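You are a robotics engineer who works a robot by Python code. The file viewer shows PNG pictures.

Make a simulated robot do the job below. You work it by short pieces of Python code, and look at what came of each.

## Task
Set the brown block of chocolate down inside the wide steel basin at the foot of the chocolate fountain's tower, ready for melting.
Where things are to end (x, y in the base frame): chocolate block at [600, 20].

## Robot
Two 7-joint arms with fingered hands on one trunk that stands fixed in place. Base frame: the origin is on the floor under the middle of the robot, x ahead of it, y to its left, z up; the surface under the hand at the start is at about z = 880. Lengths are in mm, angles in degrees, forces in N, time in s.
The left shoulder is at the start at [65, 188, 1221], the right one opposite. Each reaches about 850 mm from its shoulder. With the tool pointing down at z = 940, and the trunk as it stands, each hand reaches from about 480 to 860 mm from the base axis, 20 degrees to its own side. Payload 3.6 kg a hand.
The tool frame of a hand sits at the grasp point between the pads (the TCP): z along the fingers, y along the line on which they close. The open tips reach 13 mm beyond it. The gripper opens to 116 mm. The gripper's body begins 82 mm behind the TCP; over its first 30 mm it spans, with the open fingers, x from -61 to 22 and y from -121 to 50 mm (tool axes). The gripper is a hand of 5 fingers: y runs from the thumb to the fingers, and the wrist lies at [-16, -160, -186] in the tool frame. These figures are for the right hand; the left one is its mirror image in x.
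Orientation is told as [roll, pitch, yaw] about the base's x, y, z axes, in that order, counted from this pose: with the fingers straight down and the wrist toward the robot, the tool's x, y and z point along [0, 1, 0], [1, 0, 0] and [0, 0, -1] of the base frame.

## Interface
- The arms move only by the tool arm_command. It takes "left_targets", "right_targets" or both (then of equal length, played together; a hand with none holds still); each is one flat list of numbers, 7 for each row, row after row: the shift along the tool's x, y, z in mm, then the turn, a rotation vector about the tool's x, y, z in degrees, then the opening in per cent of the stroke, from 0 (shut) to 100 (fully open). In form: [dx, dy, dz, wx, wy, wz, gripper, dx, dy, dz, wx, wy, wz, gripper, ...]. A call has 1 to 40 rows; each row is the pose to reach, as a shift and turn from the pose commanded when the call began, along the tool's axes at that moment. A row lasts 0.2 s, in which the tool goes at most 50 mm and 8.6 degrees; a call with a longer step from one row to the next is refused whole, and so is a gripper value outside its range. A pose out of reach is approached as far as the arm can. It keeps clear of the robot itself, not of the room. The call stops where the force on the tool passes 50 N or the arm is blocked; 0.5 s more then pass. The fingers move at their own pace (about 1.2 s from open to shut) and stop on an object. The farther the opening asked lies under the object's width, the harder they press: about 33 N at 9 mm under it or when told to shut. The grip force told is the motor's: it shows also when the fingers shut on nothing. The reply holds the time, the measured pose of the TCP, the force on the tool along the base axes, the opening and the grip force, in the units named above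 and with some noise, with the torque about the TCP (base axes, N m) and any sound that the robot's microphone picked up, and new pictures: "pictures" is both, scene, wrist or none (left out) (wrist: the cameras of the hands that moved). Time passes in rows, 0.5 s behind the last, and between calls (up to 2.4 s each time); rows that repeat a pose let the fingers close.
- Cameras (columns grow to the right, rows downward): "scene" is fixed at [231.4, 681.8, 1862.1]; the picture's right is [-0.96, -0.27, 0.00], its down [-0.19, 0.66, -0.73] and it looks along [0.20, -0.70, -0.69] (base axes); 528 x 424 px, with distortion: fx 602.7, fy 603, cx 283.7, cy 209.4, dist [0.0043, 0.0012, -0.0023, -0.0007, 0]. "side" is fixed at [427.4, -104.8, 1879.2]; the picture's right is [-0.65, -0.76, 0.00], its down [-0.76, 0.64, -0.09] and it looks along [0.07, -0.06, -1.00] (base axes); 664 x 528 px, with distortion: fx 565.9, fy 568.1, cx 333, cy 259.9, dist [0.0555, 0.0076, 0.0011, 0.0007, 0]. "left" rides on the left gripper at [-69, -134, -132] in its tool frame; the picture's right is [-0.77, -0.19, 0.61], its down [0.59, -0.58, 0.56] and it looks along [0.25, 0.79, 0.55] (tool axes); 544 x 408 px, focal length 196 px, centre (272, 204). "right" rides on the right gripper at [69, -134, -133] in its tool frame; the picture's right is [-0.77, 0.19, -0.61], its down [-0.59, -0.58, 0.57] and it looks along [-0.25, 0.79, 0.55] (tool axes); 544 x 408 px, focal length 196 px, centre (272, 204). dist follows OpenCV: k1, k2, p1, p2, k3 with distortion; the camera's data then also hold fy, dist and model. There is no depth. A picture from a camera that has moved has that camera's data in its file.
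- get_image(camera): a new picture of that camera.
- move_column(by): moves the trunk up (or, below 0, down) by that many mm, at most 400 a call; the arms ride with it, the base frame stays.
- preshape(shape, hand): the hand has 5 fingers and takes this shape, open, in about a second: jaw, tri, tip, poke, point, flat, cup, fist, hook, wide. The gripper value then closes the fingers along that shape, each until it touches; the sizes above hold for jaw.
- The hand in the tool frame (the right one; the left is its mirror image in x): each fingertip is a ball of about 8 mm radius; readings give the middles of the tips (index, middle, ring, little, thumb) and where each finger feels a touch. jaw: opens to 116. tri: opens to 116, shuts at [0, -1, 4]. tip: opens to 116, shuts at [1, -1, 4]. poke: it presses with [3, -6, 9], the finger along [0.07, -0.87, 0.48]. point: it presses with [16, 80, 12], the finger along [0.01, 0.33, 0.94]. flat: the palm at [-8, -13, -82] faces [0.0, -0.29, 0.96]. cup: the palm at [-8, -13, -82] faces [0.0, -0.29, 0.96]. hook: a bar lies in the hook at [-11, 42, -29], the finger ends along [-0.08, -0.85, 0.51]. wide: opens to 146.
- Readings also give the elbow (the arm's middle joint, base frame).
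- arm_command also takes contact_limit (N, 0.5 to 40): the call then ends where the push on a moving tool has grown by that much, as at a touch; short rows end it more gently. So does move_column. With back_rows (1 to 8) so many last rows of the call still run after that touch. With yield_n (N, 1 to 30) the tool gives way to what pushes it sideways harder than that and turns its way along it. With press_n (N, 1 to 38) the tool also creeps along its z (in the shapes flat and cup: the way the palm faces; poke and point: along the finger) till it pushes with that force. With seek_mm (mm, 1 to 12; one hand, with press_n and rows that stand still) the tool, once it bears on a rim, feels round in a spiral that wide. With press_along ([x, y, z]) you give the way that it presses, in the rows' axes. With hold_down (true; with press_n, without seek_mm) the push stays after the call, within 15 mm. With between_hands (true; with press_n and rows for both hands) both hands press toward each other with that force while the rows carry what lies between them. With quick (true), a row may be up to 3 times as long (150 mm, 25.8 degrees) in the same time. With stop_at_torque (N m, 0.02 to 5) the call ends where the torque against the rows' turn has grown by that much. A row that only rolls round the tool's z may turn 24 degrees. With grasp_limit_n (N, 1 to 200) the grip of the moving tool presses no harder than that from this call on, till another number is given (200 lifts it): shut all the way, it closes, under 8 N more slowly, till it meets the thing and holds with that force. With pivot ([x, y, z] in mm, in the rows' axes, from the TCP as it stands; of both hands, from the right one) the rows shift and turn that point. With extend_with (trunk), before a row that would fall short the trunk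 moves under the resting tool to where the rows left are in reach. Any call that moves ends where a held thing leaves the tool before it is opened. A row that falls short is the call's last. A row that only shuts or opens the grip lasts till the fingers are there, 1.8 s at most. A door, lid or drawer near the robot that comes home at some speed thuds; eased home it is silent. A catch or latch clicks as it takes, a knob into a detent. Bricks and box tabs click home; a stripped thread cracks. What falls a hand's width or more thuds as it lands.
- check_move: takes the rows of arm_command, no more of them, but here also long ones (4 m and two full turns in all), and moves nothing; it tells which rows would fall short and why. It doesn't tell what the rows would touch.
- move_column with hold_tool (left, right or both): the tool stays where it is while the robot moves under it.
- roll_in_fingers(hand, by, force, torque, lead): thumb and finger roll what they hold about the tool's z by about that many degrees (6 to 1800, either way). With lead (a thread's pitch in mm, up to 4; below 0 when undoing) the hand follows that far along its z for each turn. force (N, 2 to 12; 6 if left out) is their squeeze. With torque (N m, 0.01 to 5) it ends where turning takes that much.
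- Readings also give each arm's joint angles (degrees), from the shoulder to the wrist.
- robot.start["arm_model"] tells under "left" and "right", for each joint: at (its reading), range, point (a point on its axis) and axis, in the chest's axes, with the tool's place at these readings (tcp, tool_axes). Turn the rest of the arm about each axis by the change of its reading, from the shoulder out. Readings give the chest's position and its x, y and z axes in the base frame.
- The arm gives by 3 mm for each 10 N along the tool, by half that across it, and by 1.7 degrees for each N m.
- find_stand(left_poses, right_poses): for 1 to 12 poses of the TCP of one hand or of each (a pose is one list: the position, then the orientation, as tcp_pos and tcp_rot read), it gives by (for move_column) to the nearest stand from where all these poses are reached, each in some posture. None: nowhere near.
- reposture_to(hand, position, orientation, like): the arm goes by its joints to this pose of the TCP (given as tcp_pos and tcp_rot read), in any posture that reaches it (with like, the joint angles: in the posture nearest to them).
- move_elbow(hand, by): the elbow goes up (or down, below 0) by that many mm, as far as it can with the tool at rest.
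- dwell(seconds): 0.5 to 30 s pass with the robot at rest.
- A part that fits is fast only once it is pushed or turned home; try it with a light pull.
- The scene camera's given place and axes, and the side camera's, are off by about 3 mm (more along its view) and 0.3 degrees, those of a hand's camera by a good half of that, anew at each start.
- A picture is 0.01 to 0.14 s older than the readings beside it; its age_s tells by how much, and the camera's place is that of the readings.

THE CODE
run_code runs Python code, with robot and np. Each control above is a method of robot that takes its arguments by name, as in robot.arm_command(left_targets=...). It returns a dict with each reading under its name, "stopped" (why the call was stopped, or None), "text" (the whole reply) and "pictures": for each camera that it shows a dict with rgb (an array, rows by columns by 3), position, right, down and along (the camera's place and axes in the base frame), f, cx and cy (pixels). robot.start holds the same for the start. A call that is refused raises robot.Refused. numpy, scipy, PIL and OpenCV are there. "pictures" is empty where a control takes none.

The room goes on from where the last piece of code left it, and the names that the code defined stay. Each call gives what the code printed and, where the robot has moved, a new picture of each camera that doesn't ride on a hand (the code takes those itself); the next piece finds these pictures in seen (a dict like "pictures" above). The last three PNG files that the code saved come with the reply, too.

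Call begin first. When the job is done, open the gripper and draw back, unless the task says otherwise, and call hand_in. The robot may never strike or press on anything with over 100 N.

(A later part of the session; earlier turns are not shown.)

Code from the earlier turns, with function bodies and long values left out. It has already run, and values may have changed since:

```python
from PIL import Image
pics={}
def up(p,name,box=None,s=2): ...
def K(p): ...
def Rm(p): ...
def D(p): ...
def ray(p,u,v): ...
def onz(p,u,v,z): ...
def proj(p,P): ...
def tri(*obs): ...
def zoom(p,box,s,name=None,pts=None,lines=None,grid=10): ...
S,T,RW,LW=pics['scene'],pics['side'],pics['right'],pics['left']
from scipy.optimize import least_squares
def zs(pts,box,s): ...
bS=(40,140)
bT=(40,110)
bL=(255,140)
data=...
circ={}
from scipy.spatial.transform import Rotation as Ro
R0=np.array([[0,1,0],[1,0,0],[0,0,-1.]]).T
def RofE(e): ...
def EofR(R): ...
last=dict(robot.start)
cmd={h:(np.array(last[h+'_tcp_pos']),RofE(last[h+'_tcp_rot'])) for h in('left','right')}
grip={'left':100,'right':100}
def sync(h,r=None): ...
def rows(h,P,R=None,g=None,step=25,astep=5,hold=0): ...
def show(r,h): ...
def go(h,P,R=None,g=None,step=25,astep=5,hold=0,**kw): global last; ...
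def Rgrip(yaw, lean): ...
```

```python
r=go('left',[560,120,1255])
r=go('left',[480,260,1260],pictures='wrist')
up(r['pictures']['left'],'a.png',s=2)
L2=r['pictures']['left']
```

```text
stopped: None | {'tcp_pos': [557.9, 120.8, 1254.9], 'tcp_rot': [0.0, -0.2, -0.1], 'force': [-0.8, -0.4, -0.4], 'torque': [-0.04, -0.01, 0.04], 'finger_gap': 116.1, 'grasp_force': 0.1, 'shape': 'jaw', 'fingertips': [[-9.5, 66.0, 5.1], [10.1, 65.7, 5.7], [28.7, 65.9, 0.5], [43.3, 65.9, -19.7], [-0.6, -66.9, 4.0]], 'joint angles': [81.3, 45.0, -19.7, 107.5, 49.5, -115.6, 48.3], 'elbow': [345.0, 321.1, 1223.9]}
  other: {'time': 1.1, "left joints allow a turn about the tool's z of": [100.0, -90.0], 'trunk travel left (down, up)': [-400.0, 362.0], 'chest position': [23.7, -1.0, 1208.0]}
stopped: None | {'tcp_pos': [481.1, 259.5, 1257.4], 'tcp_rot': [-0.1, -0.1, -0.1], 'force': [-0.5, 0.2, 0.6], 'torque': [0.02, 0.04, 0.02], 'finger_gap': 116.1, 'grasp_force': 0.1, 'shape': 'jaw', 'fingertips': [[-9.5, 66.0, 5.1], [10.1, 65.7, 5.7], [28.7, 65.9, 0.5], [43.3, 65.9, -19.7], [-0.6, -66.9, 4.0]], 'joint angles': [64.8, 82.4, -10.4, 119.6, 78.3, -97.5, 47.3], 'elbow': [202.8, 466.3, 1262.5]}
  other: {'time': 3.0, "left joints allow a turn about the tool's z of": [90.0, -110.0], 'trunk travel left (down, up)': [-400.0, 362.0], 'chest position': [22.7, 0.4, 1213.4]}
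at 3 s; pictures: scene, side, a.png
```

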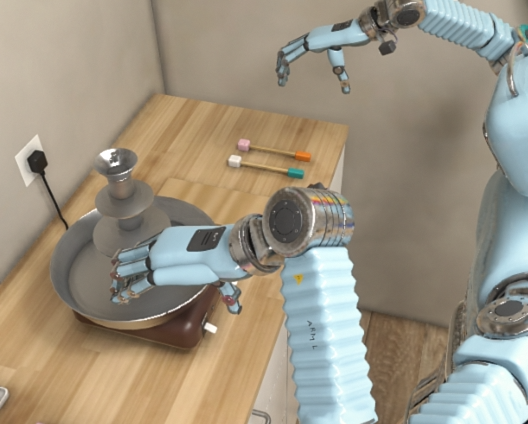

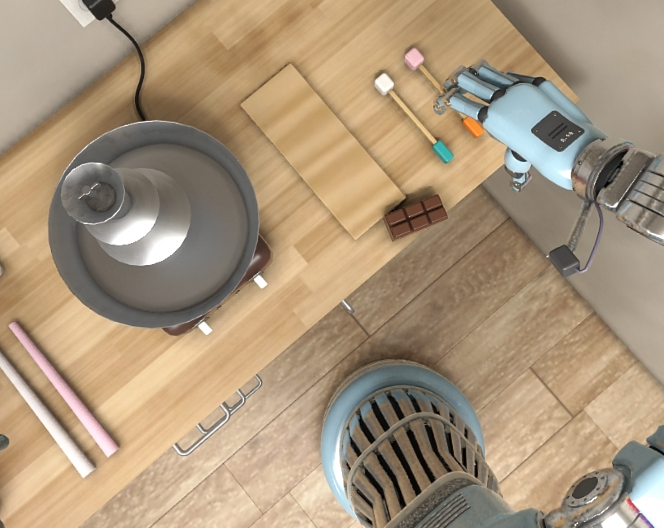

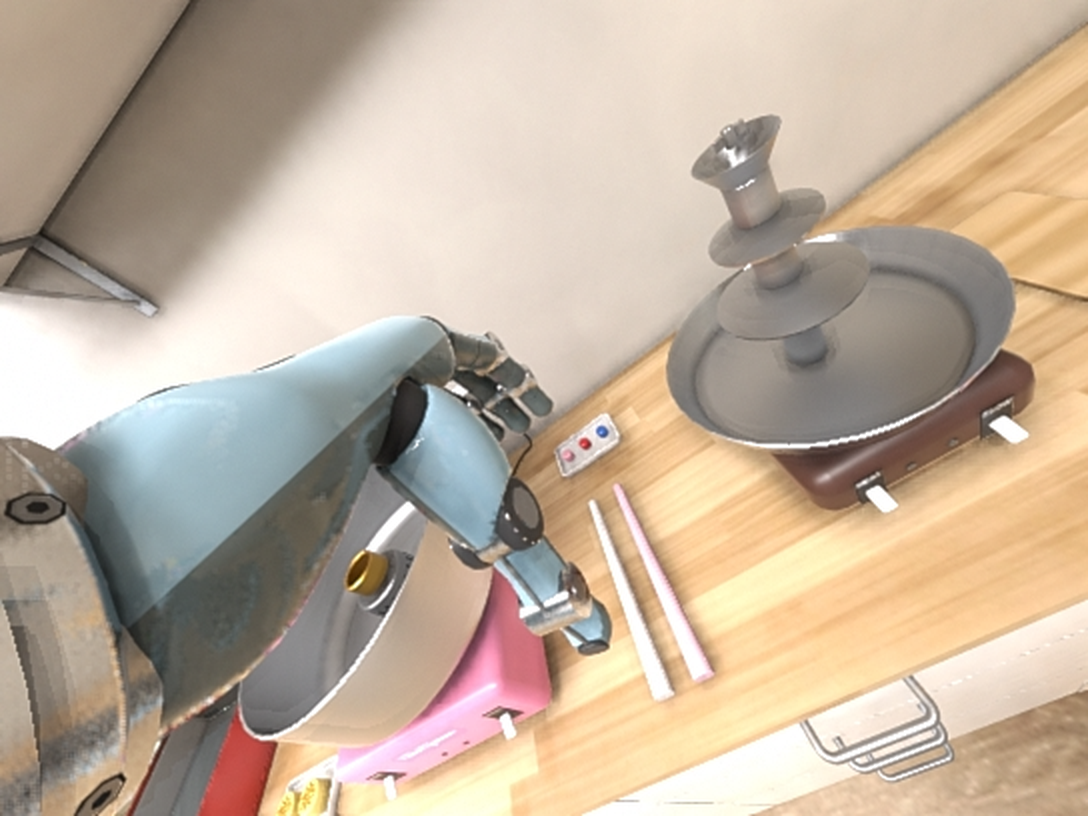

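```python
print('counter corner',tri((T,579,100),(S,349,125)))
r=go('left',[440,430,1270])
print(robot.check_move(right_targets=rows('right',[458,-312,1080],Rgrip(72,30)))['text'])
r=go('right',[458,-312,1080],Rgrip(72,30),pictures='wrist')
R2=r['pictures']['right']
up(R2,'a.png',s=2)
```

```text
counter corner (array([ 428.3, -682.8,  885.8]), [array([1.3, 0.8]), array([-0.9,  0.1])])
stopped: None | {'tcp_pos': [439.9, 432.0, 1269.0], 'tcp_rot': [-0.1, -0.1, -0.1], 'force': [1.0, 0.0, 0.3], 'torque': [-0.01, 0.01, 0.0], 'finger_gap': 116.1, 'grasp_force': 0.1, 'shape': 'jaw', 'fingertips': [[-9.5, 66.0, 5.1], [10.1, 65.7, 5.7], [28.7, 65.9, 0.5], [43.3, 65.9, -19.7], [-0.6, -66.9, 4.0]], 'joint angles': [26.3, 85.4, 33.8, 102.9, 82.8, -98.3, 15.8], 'elbow': [120.2, 499.9, 1219.5]}
  other: {'time': 4.9, "left joints allow a turn about the tool's z of": [60.0, -100.0], 'trunk travel left (down, up)': [-405.0, 357.0], 'chest position': [22.5, 0.5, 1213.4]}
every row is in reach
right fingertips at the last pose, as now bent (base frame): [[472.0, -248.0, 1071.0], [488.0, -253.0, 1081.0], [500.0, -257.0, 1094.0], [504.0, -259.0, 1120.0], [438.0, -377.0, 1077.0]]
stopped: None | {'tcp_pos': [456.5, -312.5, 1079.5], 'tcp_rot': [-30.0, 0.3, 72.4], 'force': [0.7, 0.1, 0.4], 'torque': [-0.01, 0.0, 0.03], 'finger_gap': 115.8, 'grasp_force': 0.0, 'shape': 'jaw', 'fingertips': [[9.0, 66.0, 4.4], [-9.5, 66.2, 4.2], [-27.8, 66.2, -0.1], [-44.8, 65.8, -19.7], [0.9, -68.4, 4.3]], 'joint angles': [5.8, 69.5, 23.1, 112.6, 104.5, -71.2, -66.3], 'elbow': [82.9, -488.0, 1113.8]}
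  other: {'time': 8.6, "right joints allow a turn about the tool's z of": [60.0, -220.0], 'trunk travel left (down, up)': [-405.0, 357.0], 'chest position': [22.4, 0.6, 1213.4]}
at 9 s; pictures: scene, side, a.png
```

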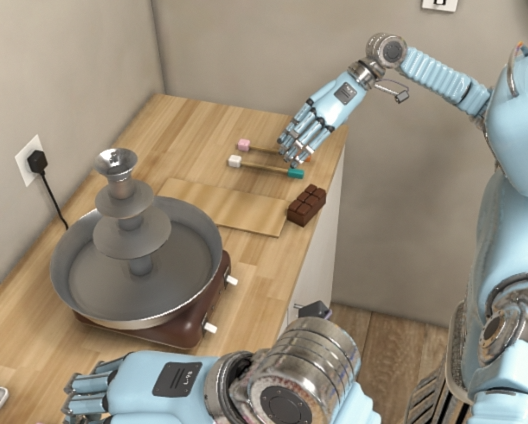

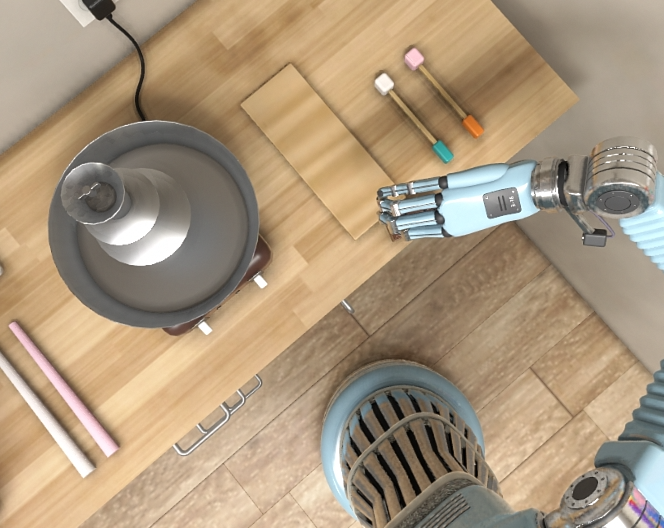

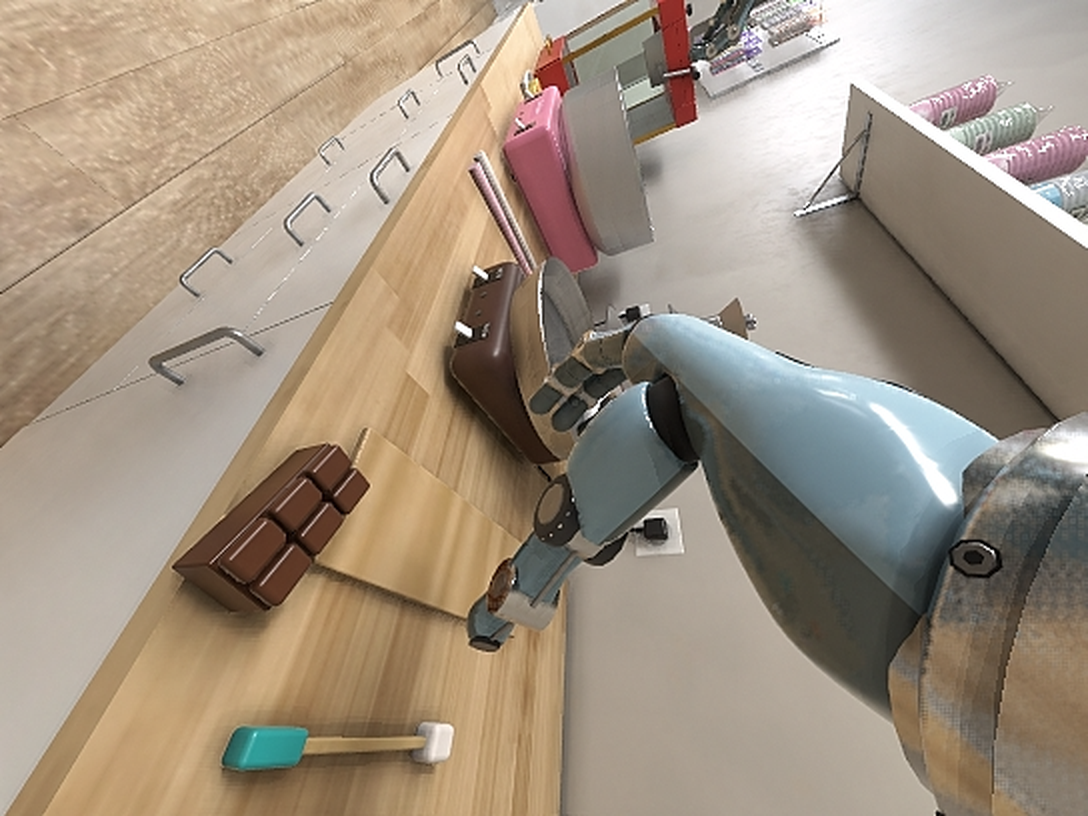

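```python
def tips(r,h='right'):
    return np.array(r[h+'_tcp_pos'])+np.array(r[h+'_fingertips'])@RofE(r[h+'_tcp_rot']).T
print(tips(r)); print({k:v for k,v in R2.items() if k!='rgb'})
zoom(R2,(75,205,200,320),8,'a.png')
zoom(R2,(220,150,340,340),6,'b.png',pts=tips(r))
S2,T2=seen['scene'],seen['side']
a=zoom(S2,(265,50,415,235),5,pts=tips(r)); b=zoom(T2,(365,150,550,260),5,pts=tips(r))
im=Image.new('RGB',(a.width+b.width,a.height)); im.paste(a,(0,0)); im.paste(b,(a.width,0)); im.save('c.png')
```

```text
[[ 471.1 -247.9 1070.8]
 [ 486.4 -252.5 1080.3]
 [ 499.4 -256.6 1093.1]
 [ 504.1 -258.3 1118.6]
 [ 437.1 -378.1 1075.7]]
{'position': array([ 295.9, -400.9, 1160.4]), 'right': array([0.4, 0.1, 0.9]), 'down': array([ 0.6, -0.8, -0.2]), 'along': array([ 0.7,  0.6, -0.4]), 'f': 196.2, 'cx': 272.0, 'cy': 204.0, 'age_s': 0.019}
at 9 s; pictures: a.png, b.png, c.png
```

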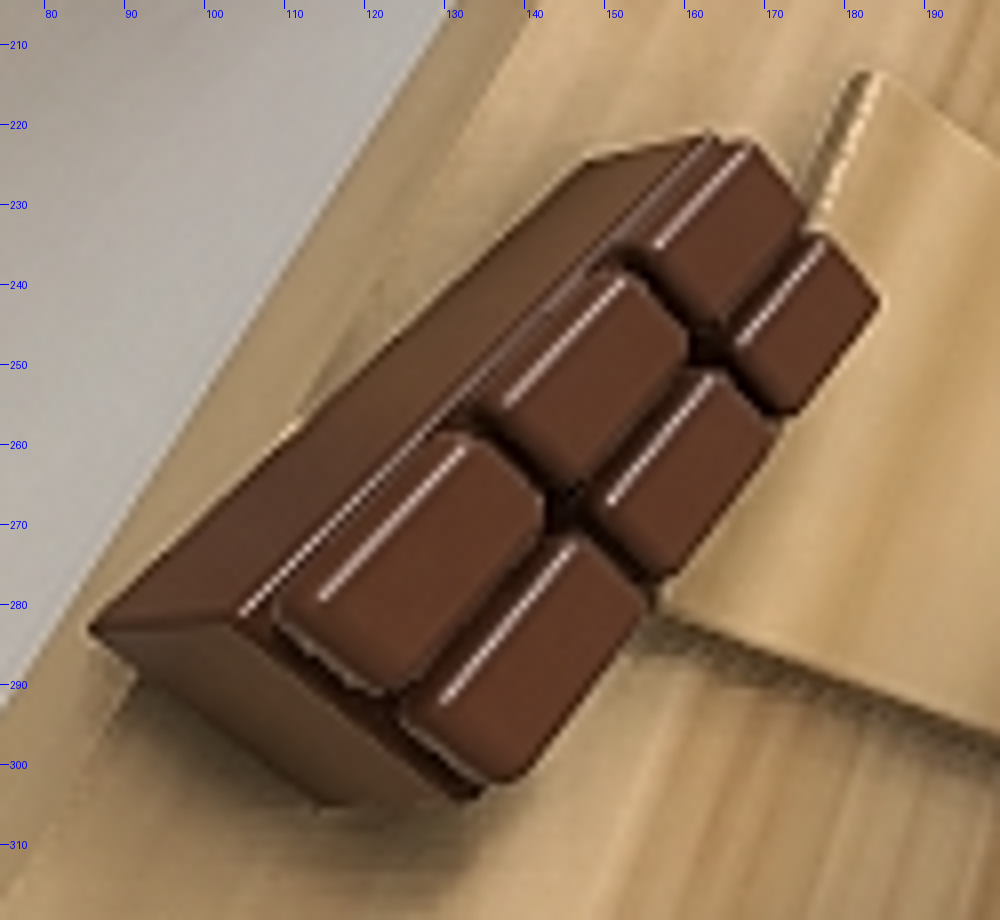

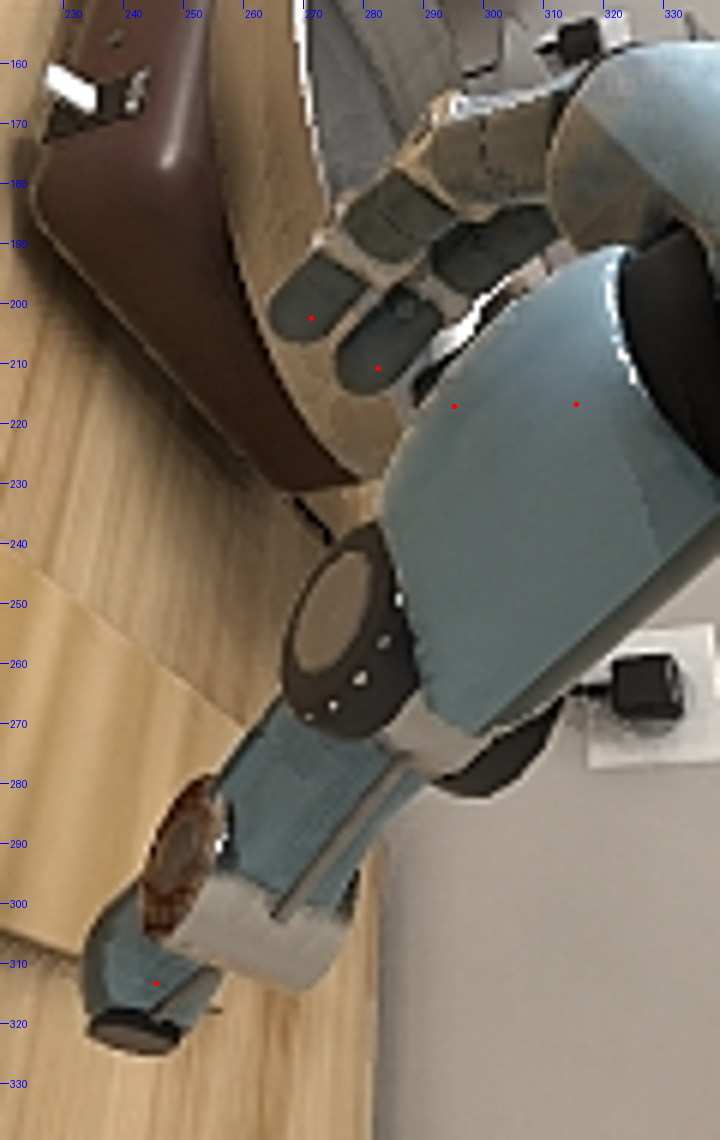

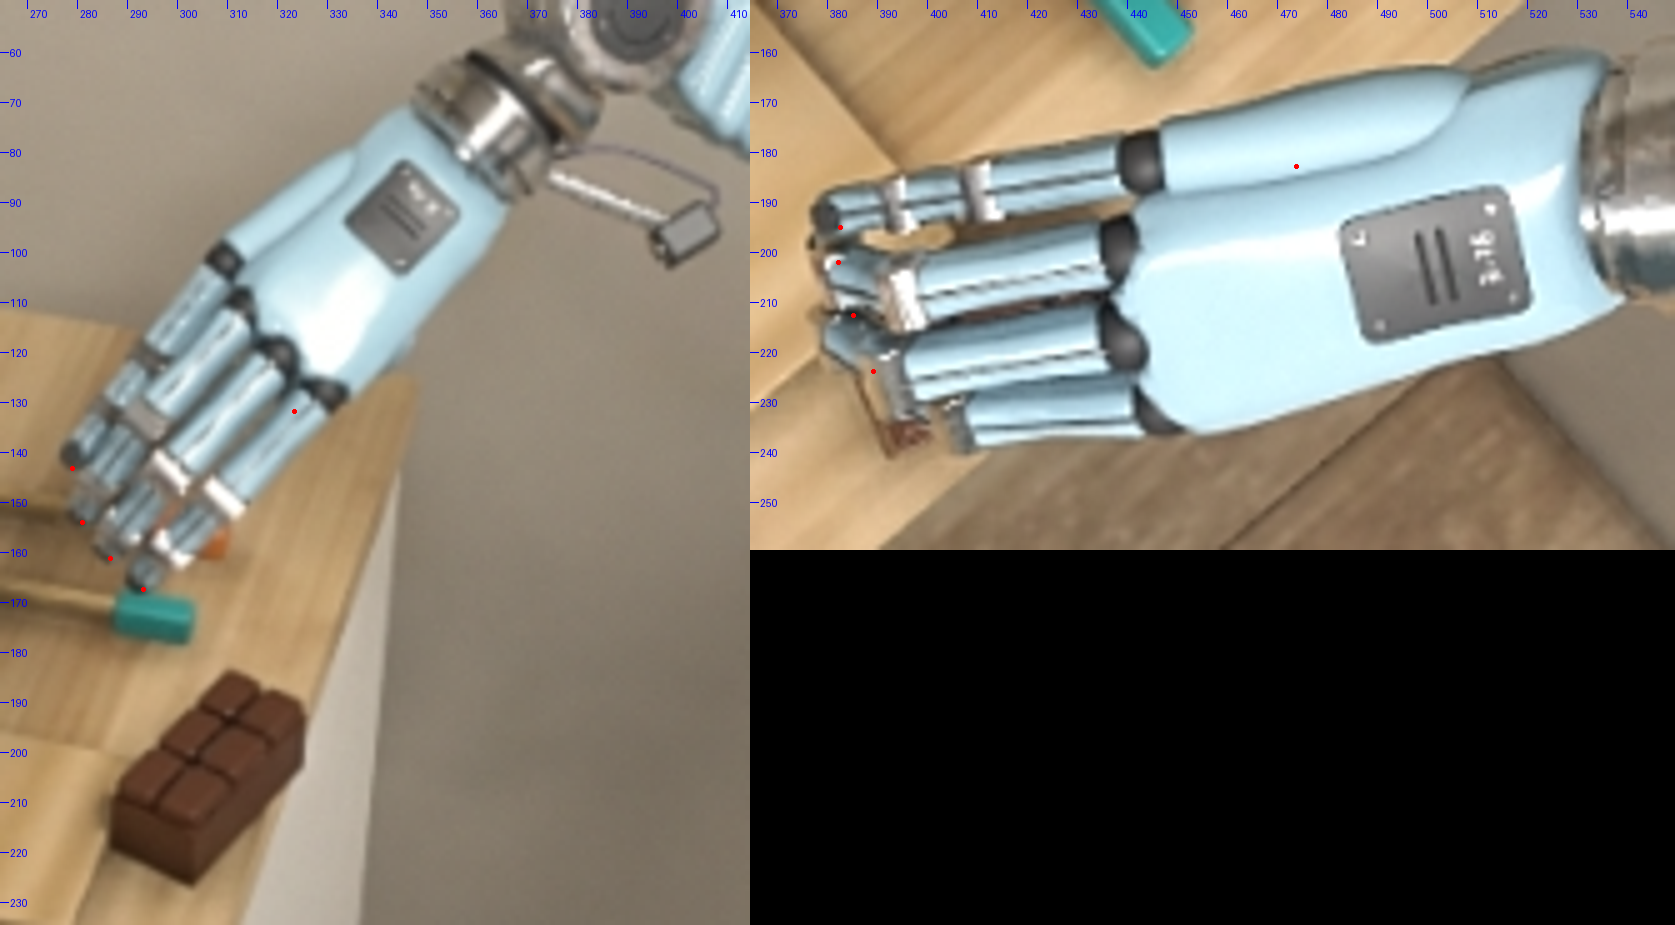

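```python
def adj(p,d):
    q=dict(p); Rc=Rm(p); q['position']=np.asarray(p['position'])+Rc.T@d[:3]
    Rn=Ro.from_rotvec(d[3:],degrees=True).as_matrix()@Rc
    q['right'],q['down'],q['along']=Rn; return q
def bp(q,a,b,c):
    # a: far(+1)/near(-1), b: left(+1)/right(-1), c: 0 bottom,1 body top,2 pip top
    cx,cy,yaw,L,W,z0,H,H2=q[:8]; y=np.radians(yaw)
    el=np.array([np.cos(y),np.sin(y),0]); ew=np.array([np.sin(y),-np.cos(y),0])
    return np.array([cx,cy,z0+[0,H,H2][c]])+el*b*L/2+ew*a*W/2
obsB=[('S',S,(0,1/3,2),(303,201.6)),('T',T,(0,1/3,2),(407.4,219.2)),('R',RW,(0,1/3,2),(131.5,291.7)),('R',R2,(0,1/3,2),(162.7,247.5)),
('S',S,(0,-1/3,2),(310.3,193.7)),('T',T,(0,-1/3,2),(425.8,212)),('R',RW,(0,-1/3,2),(145,306.5)),('R',R2,(0,-1/3,2),(145,267.3)),
('S',S,(-1,1,0),(303,227)),('T',T,(-1,1,0),(392.3,241.5)),('R',RW,(-1,1,0),(100.3,294.5)),('R',R2,(-1,1,0),(147.7,224.7)),
('S',S,(-1,-1,0),(325.5,202.7)),('R',RW,(-1,-1,0),(139.5,339.5)),('R',R2,(-1,-1,0),(85.3,283)),
('S',S,(-1,1,1),(303.5,215.5)),('T',T,(-1,1,1),(394,240.3)),('R',RW,(-1,1,1),(103,288.5)),('R',R2,(-1,1,1),(163.5,220.8)),
('S',S,(-1,-1,1),(325.7,192.7)),('T',T,(-1,-1,1),(447.6,218)),('R',RW,(-1,-1,1),(144.5,335.3)),('R',R2,(-1,-1,1),(103.5,282.3)),
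('S',S,(1,1,0),(286.3,219.2)),('T',T,(1,1,0),(382.5,217)),('R',R2,(1,-1,0),(114.3,305.7)),('R',R2,(1,-1,1),(133.5,305)),
('T',T,(1,-1,1),(437.3,193.3)),('T',T,(1,1,1),(384.3,214.7)),('S',S,(1,1,1),(286.5,208.5))]
tp=tips(r)
obsF=[('S',S2,tp[0],(293.3,164.7)),('S',S2,tp[2],(281.5,151)),('S',S2,tp[3],(279,140)),('T',T2,tp[3],(380.5,192.5)),('T',T2,tp[1],(383,213)),
      ('R',R2,tp[0],(270.5,200.5)),('R',R2,tp[1],(281.5,209)),('R',R2,tp[4],(243,312))]
def resB(x,pr=False):
    d={'S':x[8:14],'T':x[14:20],'R':x[20:26]}; out=[]
    for n,p,k,uv in obsB:
        e=proj(adj(p,d[n]),bp(x,*k))[0]-uv; out+=list(e/0.8)
        if pr: print(n,k,e)
    for n,p,X,uv in obsF:
        e=proj(adj(p,d[n]),X)[0]-uv; out+=list(e/2)
        if pr: print(n,'tip',e)
    for n,s in(('S',1),('T',1),('R',.6)):
        out+=list(d[n][:3]/(np.array([3,3,5])*s))+list(d[n][3:]/(0.3*s))
    return np.array(out)
o=least_squares(resB,np.r_[458,-312,72,100,48,885,34,40,np.zeros(18)])
resB(o.x,True); B=o.x[:8]; dS,dT,dR=o.x[8:14],o.x[14:20],o.x[20:26]
np.set_printoptions(precision=2,suppress=True)
print(B,dS,dT,dR,sep='\n'); print(np.sqrt(np.diag(np.linalg.inv(o.jac.T@o.jac)))[:8])
```

```text
S (0, 0.3333333333333333, 2) [-0.2  0.2]
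T (0, 0.3333333333333333, 2) [0.  0.1]
R (0, 0.3333333333333333, 2) [0.9 0.1]
R (0, 0.3333333333333333, 2) [-0.   0.5]
S (0, -0.3333333333333333, 2) [0.1 0.2]
T (0, -0.3333333333333333, 2) [-0.6  0.1]
R (0, -0.3333333333333333, 2) [0.7 0.3]
R (0, -0.3333333333333333, 2) [0.3 1. ]
S (-1, 1, 0) [-0.1 -0.3]
T (-1, 1, 0) [-0.1 -0. ]
R (-1, 1, 0) [-0.2  0.3]
R (-1, 1, 0) [-0.  -0.5]
S (-1, -1, 0) [-0.4 -0.2]
R (-1, -1, 0) [-0. -0.]
R (-1, -1, 0) [-0.7 -0.2]
S (-1, 1, 1) [-0.3  0.8]
T (-1, 1, 1) [ 0.2 -1.1]
R (-1, 1, 1) [-0.1 -0.3]
R (-1, 1, 1) [ 0.3 -0.2]
S (-1, -1, 1) [ 0.1 -0.6]
T (-1, -1, 1) [-0.3 -0.2]
R (-1, -1, 1) [0.2 0.2]
R (-1, -1, 1) [-0.2 -1. ]
S (1, 1, 0) [ 0.4 -0.2]
T (1, 1, 0) [0.1 1.2]
R (1, -1, 0) [ 0.6 -0.2]
R (1, -1, 1) [-0.   0.3]
T (1, -1, 1) [-0.2  0.5]
T (1, 1, 1) [-0.   0.4]
S (1, 1, 1) [0.2 0.1]
S tip [ 0.3 -0. ]
S tip [-0.   0.3]
S tip [0.5 0.4]
T tip [ 2.4 -0.7]
T tip [ 2.6 -3.6]
R tip [-1.2  0.7]
R tip [-1.   0.6]
R tip [-1.1  0.7]
[ 456.14 -313.99   71.63   97.85   44.61  882.89   33.28   40.73]
[-0.07  1.16  0.48  0.2   0.04  0.02]
[ 1.19  0.03  2.93  0.29  0.1  -0.04]
[ 1.75  1.53  2.14  0.06 -0.22  0.08]
[0.76 0.66 0.32 0.77 0.66 2.05 1.02 1.15]
at 9 s; pictures: none, as the robot has not moved
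```

```python
Sa,Ta=adj(S2,dS),adj(T2,dT)
Pt,Rt=np.array(r['right_tcp_pos']),RofE(r['right_tcp_rot'])
J={'lMCP':((223,260),(1140,160)),'rMCP':((240,302),(1120,245)),'mMCP':((280,355),(1122,338)),'iMCP':((330,395),(1160,410)),
'lPIP':((148,355),(983,190)),'rPIP':((148,420),(903,298)),'mPIP':((170,470),(893,380)),'iPIP':((222,497),(962,425)),'lDIP':((108,405),(898,203)),
'plate':((402,217),(1435,265)),'hypo_end':((355,152),(1468,90)),'cam':((685,230),None)}
for k,(a,b) in J.items():
    if b is None: continue
    X,e=tri((Sa,*zs([a],(265,50),5)[0]),(Ta,*zs([(b[0]-750,b[1])],(365,150),5)[0]))
    print(k,Rt.T@(X-Pt),e)
r=robot.preshape(shape='tri',hand='right'); last=r; show(r,'right')
R3=robot.get_image(camera='right')['pictures']['right']; up(R3,'a.png',s=2)
```

```text
lMCP [-54.35   3.38 -93.37] [array([-0.6, -0. ]), array([0.8, 0.6])]
rMCP [-36.82  14.93 -95.09] [array([-0.2, -0. ]), array([0.3, 0.2])]
mMCP [-11.47  20.07 -93.4 ] [array([-0.6,  0. ]), array([0.8, 0.6])]
iMCP [ 13.21  14.99 -90.91] [array([-0.8,  0. ]), array([1.1, 0.8])]
lPIP [-50.16  35.75 -59.22] [array([-0.2, -0. ]), array([0.2, 0.2])]
rPIP [-31.43  64.23 -61.73] [array([-0.5, -0. ]), array([0.6, 0.5])]
mPIP [-10.92  73.66 -60.36] [array([-0.2, -0. ]), array([0.3, 0.2])]
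iPIP [ 11.14  59.35 -54.8 ] [array([ 0.1, -0. ]), array([-0.1, -0. ])]
lDIP [-48.59  54.19 -41.39] [array([-0.4, -0. ]), array([0.5, 0.4])]
plate [ -14.26  -48.65 -127.99] [array([-0.3,  0. ]), array([0.5, 0.4])]
hypo_end [ -47.74  -71.   -115.91] [array([-0.5,  0. ]), array([0.7, 0.5])]
stopped: None | {'tcp_pos': [456.4, -312.8, 1079.4], 'tcp_rot': [-30.0, 0.3, 72.2], 'force': [0.9, -0.3, -0.3], 'torque': [-0.01, -0.01, 0.01], 'finger_gap': 106.5, 'grasp_force': 0.1, 'shape': 'tri', 'fingertips': [[9.7, 66.6, 5.2], [-9.5, 66.2, 4.2], [-25.9, -24.7, -46.8], [-37.8, -29.1, -52.1], [0.9, -68.4, 4.3]], 'joint angles': [5.7, 69.5, 23.2, 112.6, 104.5, -71.2, -66.1], 'elbow': [82.9, -488.0, 1113.8]}
  other: {'time': 9.5, 'trunk travel left (down, up)': [-405.0, 357.0], 'chest position': [22.5, 0.5, 1213.4]}
at 10 s; pictures: scene, side, a.png
```

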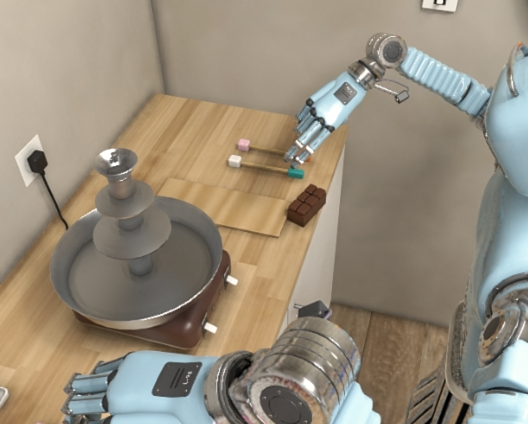

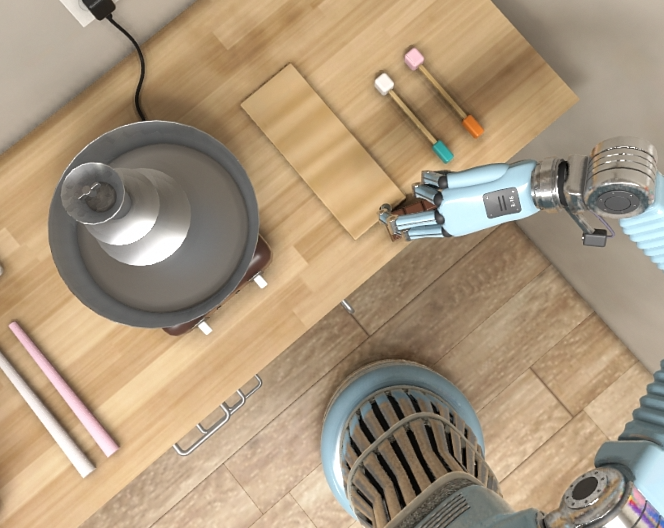

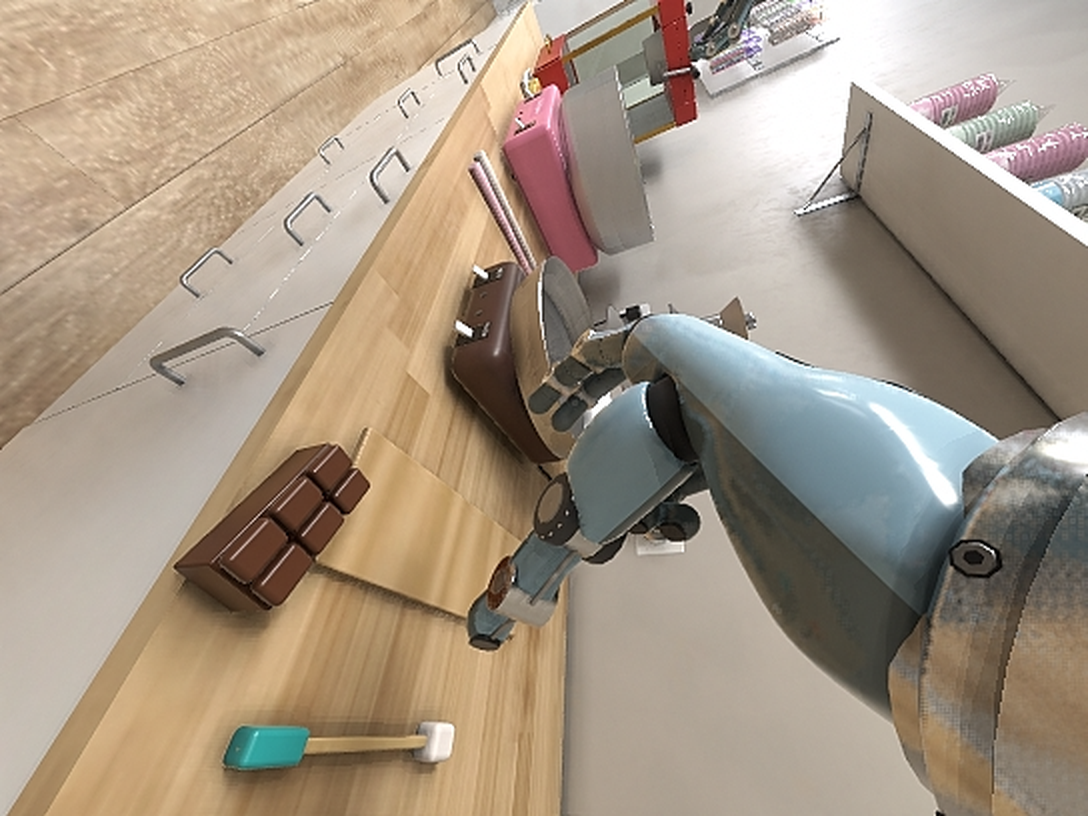

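```python
for k,obs in data.items():
    ob=[(adj(p,dS if p is S else dT),pts) for p,pts in obs if p is not LW]
    if len(ob)<2: continue
    o=least_squares(lambda q:np.array([np.linalg.norm(onz(p,u,v,q[2])[:2]-q[:2])-q[3] for p,pts in ob for u,v in pts]),[700,20,1000,100]); circ[k]=o.x
    print(k,o.x,np.std(o.fun).round(2))
def C(c,n=72): 
    a=np.linspace(0,2*np.pi,n+1); return np.c_[c[0]+c[3]*np.cos(a),c[1]+c[3]*np.sin(a),np.full(n+1,c[2])]
Ls=[C(circ[k]) for k in('rim','floor','t1','t2')]
zoom(adj(RW,dR),(0,0,190,200),5,'a.png',lines=[L[(L-RW['position'])@RW['along']>50] for L in Ls],grid=20)
zoom(L2,(320,45,530,265),5,'b.png',lines=Ls,grid=20)
```

```text
rim [ 704.16   18.49 1017.82  159.04] 0.74
floor [704.67  18.65 973.72 136.32] 0.61
t1 [ 704.48   18.41 1075.83   69.87] 0.57
t2 [ 704.29   18.19 1156.45   50.  ] 0.72
at 10 s; pictures: a.png, b.png
```

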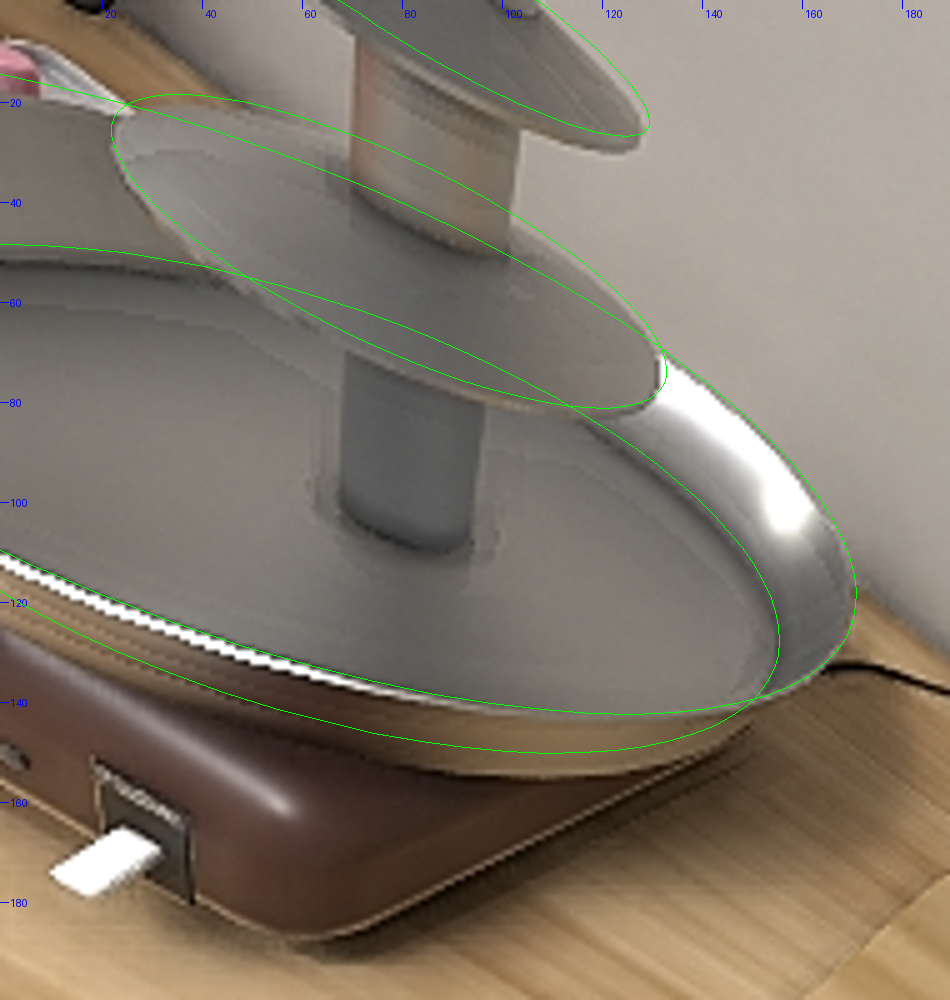

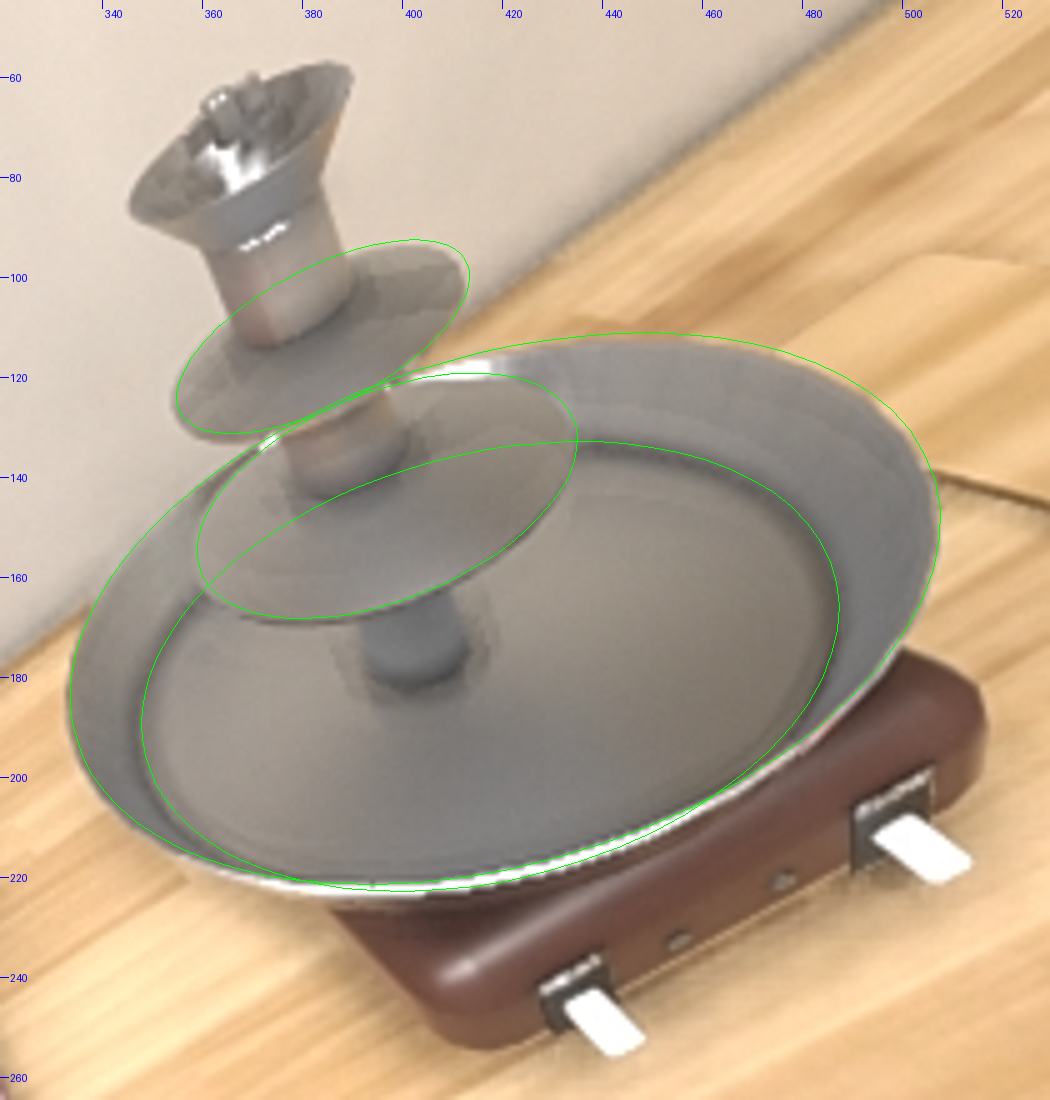

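```python
FC=np.array([704.5,18.5]); ZF=971.5
wall=[((135,ZF),(158,1016)),((158,1016),(160,1016)),((160,1016),(140,ZF-5))]
tower=[((70,1073),(22,1098)),((70,1073),(22,1073)),((50,1154),(22,1175)),((50,1154),(22,1154)),((22,ZF),(22,1210)),((22,1205),(37,1230)),((37,1230),(0,1245))]
def dseg(Q,segs):
    rz=np.c_[np.linalg.norm(Q[:,:2]-FC,axis=1),Q[:,2]]; o=[]
    for a,b in segs:
        a,b=np.array(a,float),np.array(b,float); t=np.clip((rz-a)@(b-a)/((b-a)@(b-a)),0,1)
        o.append(np.linalg.norm(rz-(a+t[:,None]*(b-a)),axis=1))
    return np.min(o,axis=0)
def handmodel(gap=116):
    s=(116-gap)/2
    ch={'idx':[(13,8,-83,11),(11,55-s*.4,-50,10),(10,66-s*.75,-20,9),(9.5,66-s,5,8)],
    'mid':[(-11,13,-85,11),(-11,68-s*.4,-55,10),(-10,75-s*.75,-22,9),(-9.5,66-s,4,8)],
    'ring':[(-33,8,-87,11),(-30,25,-37,10),(-28,-5,-30,9),(-26,-25,-47,8)],
    'lit':[(-51,-2,-86,10),(-45,10,-43,9),(-41,-12,-37,8),(-38,-29,-52,8)],
    'hypo':[(-50,-5,-87,11),(-45,-75,-102,16),(-25,-110,-140,30),(-16,-160,-186,45)],
    'then':[(13,8,-83,11),(5,-70,-105,19)],
    'thumb':[(1,-68+s,4,9),(2,-79+s*.75,-22,12),(3,-75+s*.45,-52,14),(0,-75,-100,20)],
    'cam':[(0,-130,-150,8),(69,-134,-133,20)]}
    P=[];N=[]
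    for k,c in ch.items():
        c=np.array(c,float)
        for i in range(len(c)-1):
            for t in np.linspace(0,1,9): P.append(c[i]*(1-t)+c[i+1]*t); N.append(k+str(i))
    return np.array(P),N
def blockpts(Rg,off):
    # off: block bottom centre relative to TCP in base axes for yaw-90 grip
    g=np.array([[a*22.5,b*49,z] for a in(-1,1) for b in np.linspace(-1,1,7) for z in(0,8,16,24,33,41)])+off
    return g@Rg
def clear(P,R,gap,bl=None):
    H,N=handmodel(gap); Q=P+H[:,:3]@R.T
    w=dseg(Q,wall)-H[:,3]; t=dseg(Q,tower)-H[:,3]
    out={'wall':(round(w.min(),1),N[w.argmin()]),'tower':(round(t.min(),1),N[t.argmin()])}
    if bl is not None:
        Qb=P+bl@R.T; out['bw']=(round(dseg(Qb,wall).min(),1),''); out['bt']=(round(dseg(Qb,tower).min(),1),'')
    return out
for lean in (20,25,30,35,40):
    Rg=Rgrip(90,lean); bl=blockpts(Rg,[0,0,-20])
    print('lean',lean)
    for dz in (0,15,30,45,60,80):
        best=max(((min(v[0] for v in clear(np.array([x,18.5,ZF+20+dz]),Rg,98,bl).values()),x) for x in range(570 if dz<50 else 560,625)))
        print('  ',dz,best,clear(np.array([best[1],18.5,ZF+20+dz]),Rg,98,bl))
    print('   open @607',clear(np.array([607,18.5,ZF+20]),Rg,112))
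```

```text
lean 20
   0 (np.float64(1.8), 599) {'wall': (np.float64(5.3), 'idx2'), 'tower': (np.float64(3.8), 'lit0'), 'bw': (np.float64(1.8), ''), 'bt': (np.float64(61.0), '')}
   15 (np.float64(3.2), 597) {'wall': (np.float64(10.6), 'idx2'), 'tower': (np.float64(3.2), 'lit0'), 'bw': (np.float64(3.4), ''), 'bt': (np.float64(47.9), '')}
   30 (np.float64(6.1), 592) {'wall': (np.float64(13.4), 'idx2'), 'tower': (np.float64(6.9), 'lit1'), 'bw': (np.float64(6.1), ''), 'bt': (np.float64(36.5), '')}
   45 (np.float64(13.0), 592) {'wall': (np.float64(20.3), 'idx2'), 'tower': (np.float64(13.3), 'lit1'), 'bw': (np.float64(13.0), ''), 'bt': (np.float64(25.3), '')}
   60 (np.float64(20.5), 591) {'wall': (np.float64(28.9), 'idx2'), 'tower': (np.float64(23.0), 'ring1'), 'bw': (np.float64(20.5), ''), 'bt': (np.float64(21.0), '')}
   80 (np.float64(36.2), 560) {'wall': (np.float64(39.6), 'idx2'), 'tower': (np.float64(59.9), 'ring1'), 'bw': (np.float64(36.2), ''), 'bt': (np.float64(52.1), '')}
   open @607 {'wall': (np.float64(8.4), 'idx2'), 'tower': (np.float64(-3.9), 'lit0')}
lean 25
   0 (np.float64(3.5), 605) {'wall': (np.float64(8.5), 'thumb0'), 'tower': (np.float64(4.1), 'lit0'), 'bw': (np.float64(3.5), ''), 'bt': (np.float64(55.0), '')}
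   15 (np.float64(5.2), 600) {'wall': (np.float64(11.7), 'thumb0'), 'tower': (np.float64(5.2), 'lit0'), 'bw': (np.float64(5.9), ''), 'bt': (np.float64(47.1), '')}
   30 (np.float64(8.6), 595) {'wall': (np.float64(15.9), 'idx2'), 'tower': (np.float64(9.1), 'lit1'), 'bw': (np.float64(8.6), ''), 'bt': (np.float64(34.9), '')}
   45 (np.float64(15.5), 595) {'wall': (np.float64(23.0), 'idx2'), 'tower': (np.float64(15.7), 'lit1'), 'bw': (np.float64(15.5), ''), 'bt': (np.float64(23.0), '')}
   60 (np.float64(20.5), 591) {'wall': (np.float64(28.9), 'idx2'), 'tower': (np.float64(26.5), 'ring1'), 'bw': (np.float64(20.5), ''), 'bt': (np.float64(21.0), '')}
   80 (np.float64(36.2), 560) {'wall': (np.float64(39.0), 'idx2'), 'tower': (np.float64(63.4), 'ring1'), 'bw': (np.float64(36.2), ''), 'bt': (np.float64(52.1), '')}
   open @607 {'wall': (np.float64(7.3), 'thumb0'), 'tower': (np.float64(2.2), 'lit0')}
lean 30
   0 (np.float64(6.4), 609) {'wall': (np.float64(8.8), 'thumb1'), 'tower': (np.float64(6.4), 'lit0'), 'bw': (np.float64(7.2), ''), 'bt': (np.float64(51.0), '')}
   15 (np.float64(7.5), 602) {'wall': (np.float64(11.3), 'thumb1'), 'tower': (np.float64(8.0), 'lit0'), 'bw': (np.float64(7.5), ''), 'bt': (np.float64(46.6), '')}
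   30 (np.float64(11.1), 598) {'wall': (np.float64(17.1), 'idx2'), 'tower': (np.float64(11.3), 'lit1'), 'bw': (np.float64(11.1), ''), 'bt': (np.float64(33.6), '')}
   45 (np.float64(17.9), 598) {'wall': (np.float64(25.2), 'idx2'), 'tower': (np.float64(17.9), 'lit1'), 'bw': (np.float64(18.0), ''), 'bt': (np.float64(20.9), '')}
   60 (np.float64(20.5), 591) {'wall': (np.float64(29.0), 'idx2'), 'tower': (np.float64(30.0), 'ring1'), 'bw': (np.float64(20.5), ''), 'bt': (np.float64(21.0), '')}
   80 (np.float64(36.2), 560) {'wall': (np.float64(38.4), 'idx2'), 'tower': (np.float64(66.8), 'ring1'), 'bw': (np.float64(36.2), ''), 'bt': (np.float64(52.1), '')}
   open @607 {'wall': (np.float64(5.5), 'thumb1'), 'tower': (np.float64(8.3), 'lit0')}
lean 35
   0 (np.float64(8.0), 613) {'wall': (np.float64(8.0), 'thumb1'), 'tower': (np.float64(8.5), 'lit0'), 'bw': (np.float64(10.9), ''), 'bt': (np.float64(47.0), '')}
   15 (np.float64(9.7), 605) {'wall': (np.float64(11.2), 'thumb1'), 'tower': (np.float64(9.7), 'lit0'), 'bw': (np.float64(10.0), ''), 'bt': (np.float64(46.0), '')}
   30 (np.float64(13.5), 601) {'wall': (np.float64(17.7), 'idx1'), 'tower': (np.float64(13.5), 'lit1'), 'bw': (np.float64(13.6), ''), 'bt': (np.float64(32.4), '')}
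   45 (np.float64(19.6), 600) {'wall': (np.float64(26.2), 'idx2'), 'tower': (np.float64(20.2), 'ring1'), 'bw': (np.float64(19.7), ''), 'bt': (np.float64(19.6), '')}
   60 (np.float64(20.5), 591) {'wall': (np.float64(29.2), 'idx2'), 'tower': (np.float64(33.4), 'ring1'), 'bw': (np.float64(20.5), ''), 'bt': (np.float64(21.0), '')}
   80 (np.float64(36.2), 560) {'wall': (np.float64(38.0), 'idx2'), 'tower': (np.float64(68.0), 'mid2'), 'bw': (np.float64(36.2), ''), 'bt': (np.float64(52.1), '')}
   open @607 {'wall': (np.float64(2.3), 'thumb1'), 'tower': (np.float64(13.9), 'lit0')}
lean 40
   0 (np.float64(8.1), 619) {'wall': (np.float64(8.1), 'thumb1'), 'tower': (np.float64(8.8), 'lit0'), 'bw': (np.float64(16.4), ''), 'bt': (np.float64(41.0), '')}
   15 (np.float64(10.8), 609) {'wall': (np.float64(11.4), 'thumb1'), 'tower': (np.float64(10.8), 'lit0'), 'bw': (np.float64(13.3), ''), 'bt': (np.float64(45.6), '')}
   30 (np.float64(15.6), 604) {'wall': (np.float64(17.9), 'thumb0'), 'tower': (np.float64(15.6), 'lit1'), 'bw': (np.float64(16.1), ''), 'bt': (np.float64(31.5), '')}
   45 (np.float64(19.6), 600) {'wall': (np.float64(25.3), 'idx2'), 'tower': (np.float64(23.8), 'ring1'), 'bw': (np.float64(19.7), ''), 'bt': (np.float64(19.6), '')}
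   60 (np.float64(20.5), 591) {'wall': (np.float64(29.4), 'idx2'), 'tower': (np.float64(36.8), 'ring1'), 'bw': (np.float64(20.5), ''), 'bt': (np.float64(21.0), '')}
   80 (np.float64(36.2), 560) {'wall': (np.float64(37.6), 'idx2'), 'tower': (np.float64(68.2), 'mid2'), 'bw': (np.float64(36.2), ''), 'bt': (np.float64(52.1), '')}
   open @607 {'wall': (np.float64(-1.2), 'thumb1'), 'tower': (np.float64(19.1), 'lit0')}
at 10 s; pictures: none, as the robot has not moved
```

```python
LEAN=32; YAW=71.6
Rg=Rgrip(YAW,LEAN)
y=np.radians(YAW); el=np.array([np.cos(y),np.sin(y),0]); ew=np.array([np.sin(y),-np.cos(y),0])
G=np.array([B[0],B[1],905])-2*ew+1*el
print(G)
print(robot.check_move(right_targets=rows('right',G,Rg))['text'])
r=go('right',G+[0,0,50],Rg,step=20,hold=2,pictures='wrist')
def boxlines(q):
    out=[]
    for c in(0,1): out.append(np.array([bp(q,a,b,c) for a,b in[(-1,-1),(-1,1),(1,1),(1,-1),(-1,-1)]]))
    for a in(-1,1):
        for b in(-1,1): out.append(np.array([bp(q,a,b,0),bp(q,a,b,1)]))
    return out
R4=r['pictures']['right']
zoom(adj(R4,dR),(130,130,380,380),4,'a.png',pts=tips(r),lines=boxlines(B),grid=20)
print(tips(r))
```

```text
[ 454.56 -312.41  905.  ]
every row is in reach
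right fingertips at the last pose, as now bent (base frame): [[468.0, -249.0, 896.0], [485.0, -254.0, 906.0], [442.0, -337.0, 959.0], [445.0, -340.0, 974.0], [435.0, -377.0, 902.0]]
stopped: None | {'tcp_pos': [452.9, -314.5, 955.2], 'tcp_rot': [-31.9, 0.1, 71.9], 'force': [0.1, -0.1, 0.1], 'mean force': [0.08, -0.39, -0.65], 'torque': [0.01, -0.02, 0.02], 'finger_gap': 115.9, 'grasp_force': 0.0, 'shape': 'tri', 'fingertips': [[9.7, 66.6, 5.2], [-9.5, 66.2, 4.2], [-26.3, -27.0, -51.0], [-37.2, -29.0, -59.8], [0.9, -68.4, 4.3]], 'joint angles': [-3.4, 57.4, 16.5, 111.9, 95.4, -63.1, -80.0], 'elbow': [44.7, -458.7, 1047.2]}
  other: {'time': 11.6, "right joints allow a turn about the tool's z of": [80.0, -240.0], 'trunk travel left (down, up)': [-405.0, 357.0], 'chest position': [22.4, 0.6, 1213.9]}
[[ 468.37 -249.51  945.54]
 [ 483.24 -254.77  956.54]
 [ 440.15 -338.63 1012.44]
 [ 443.91 -341.94 1025.68]
 [ 433.08 -379.99  951.19]]
at 12 s; pictures: scene, side, a.png
```

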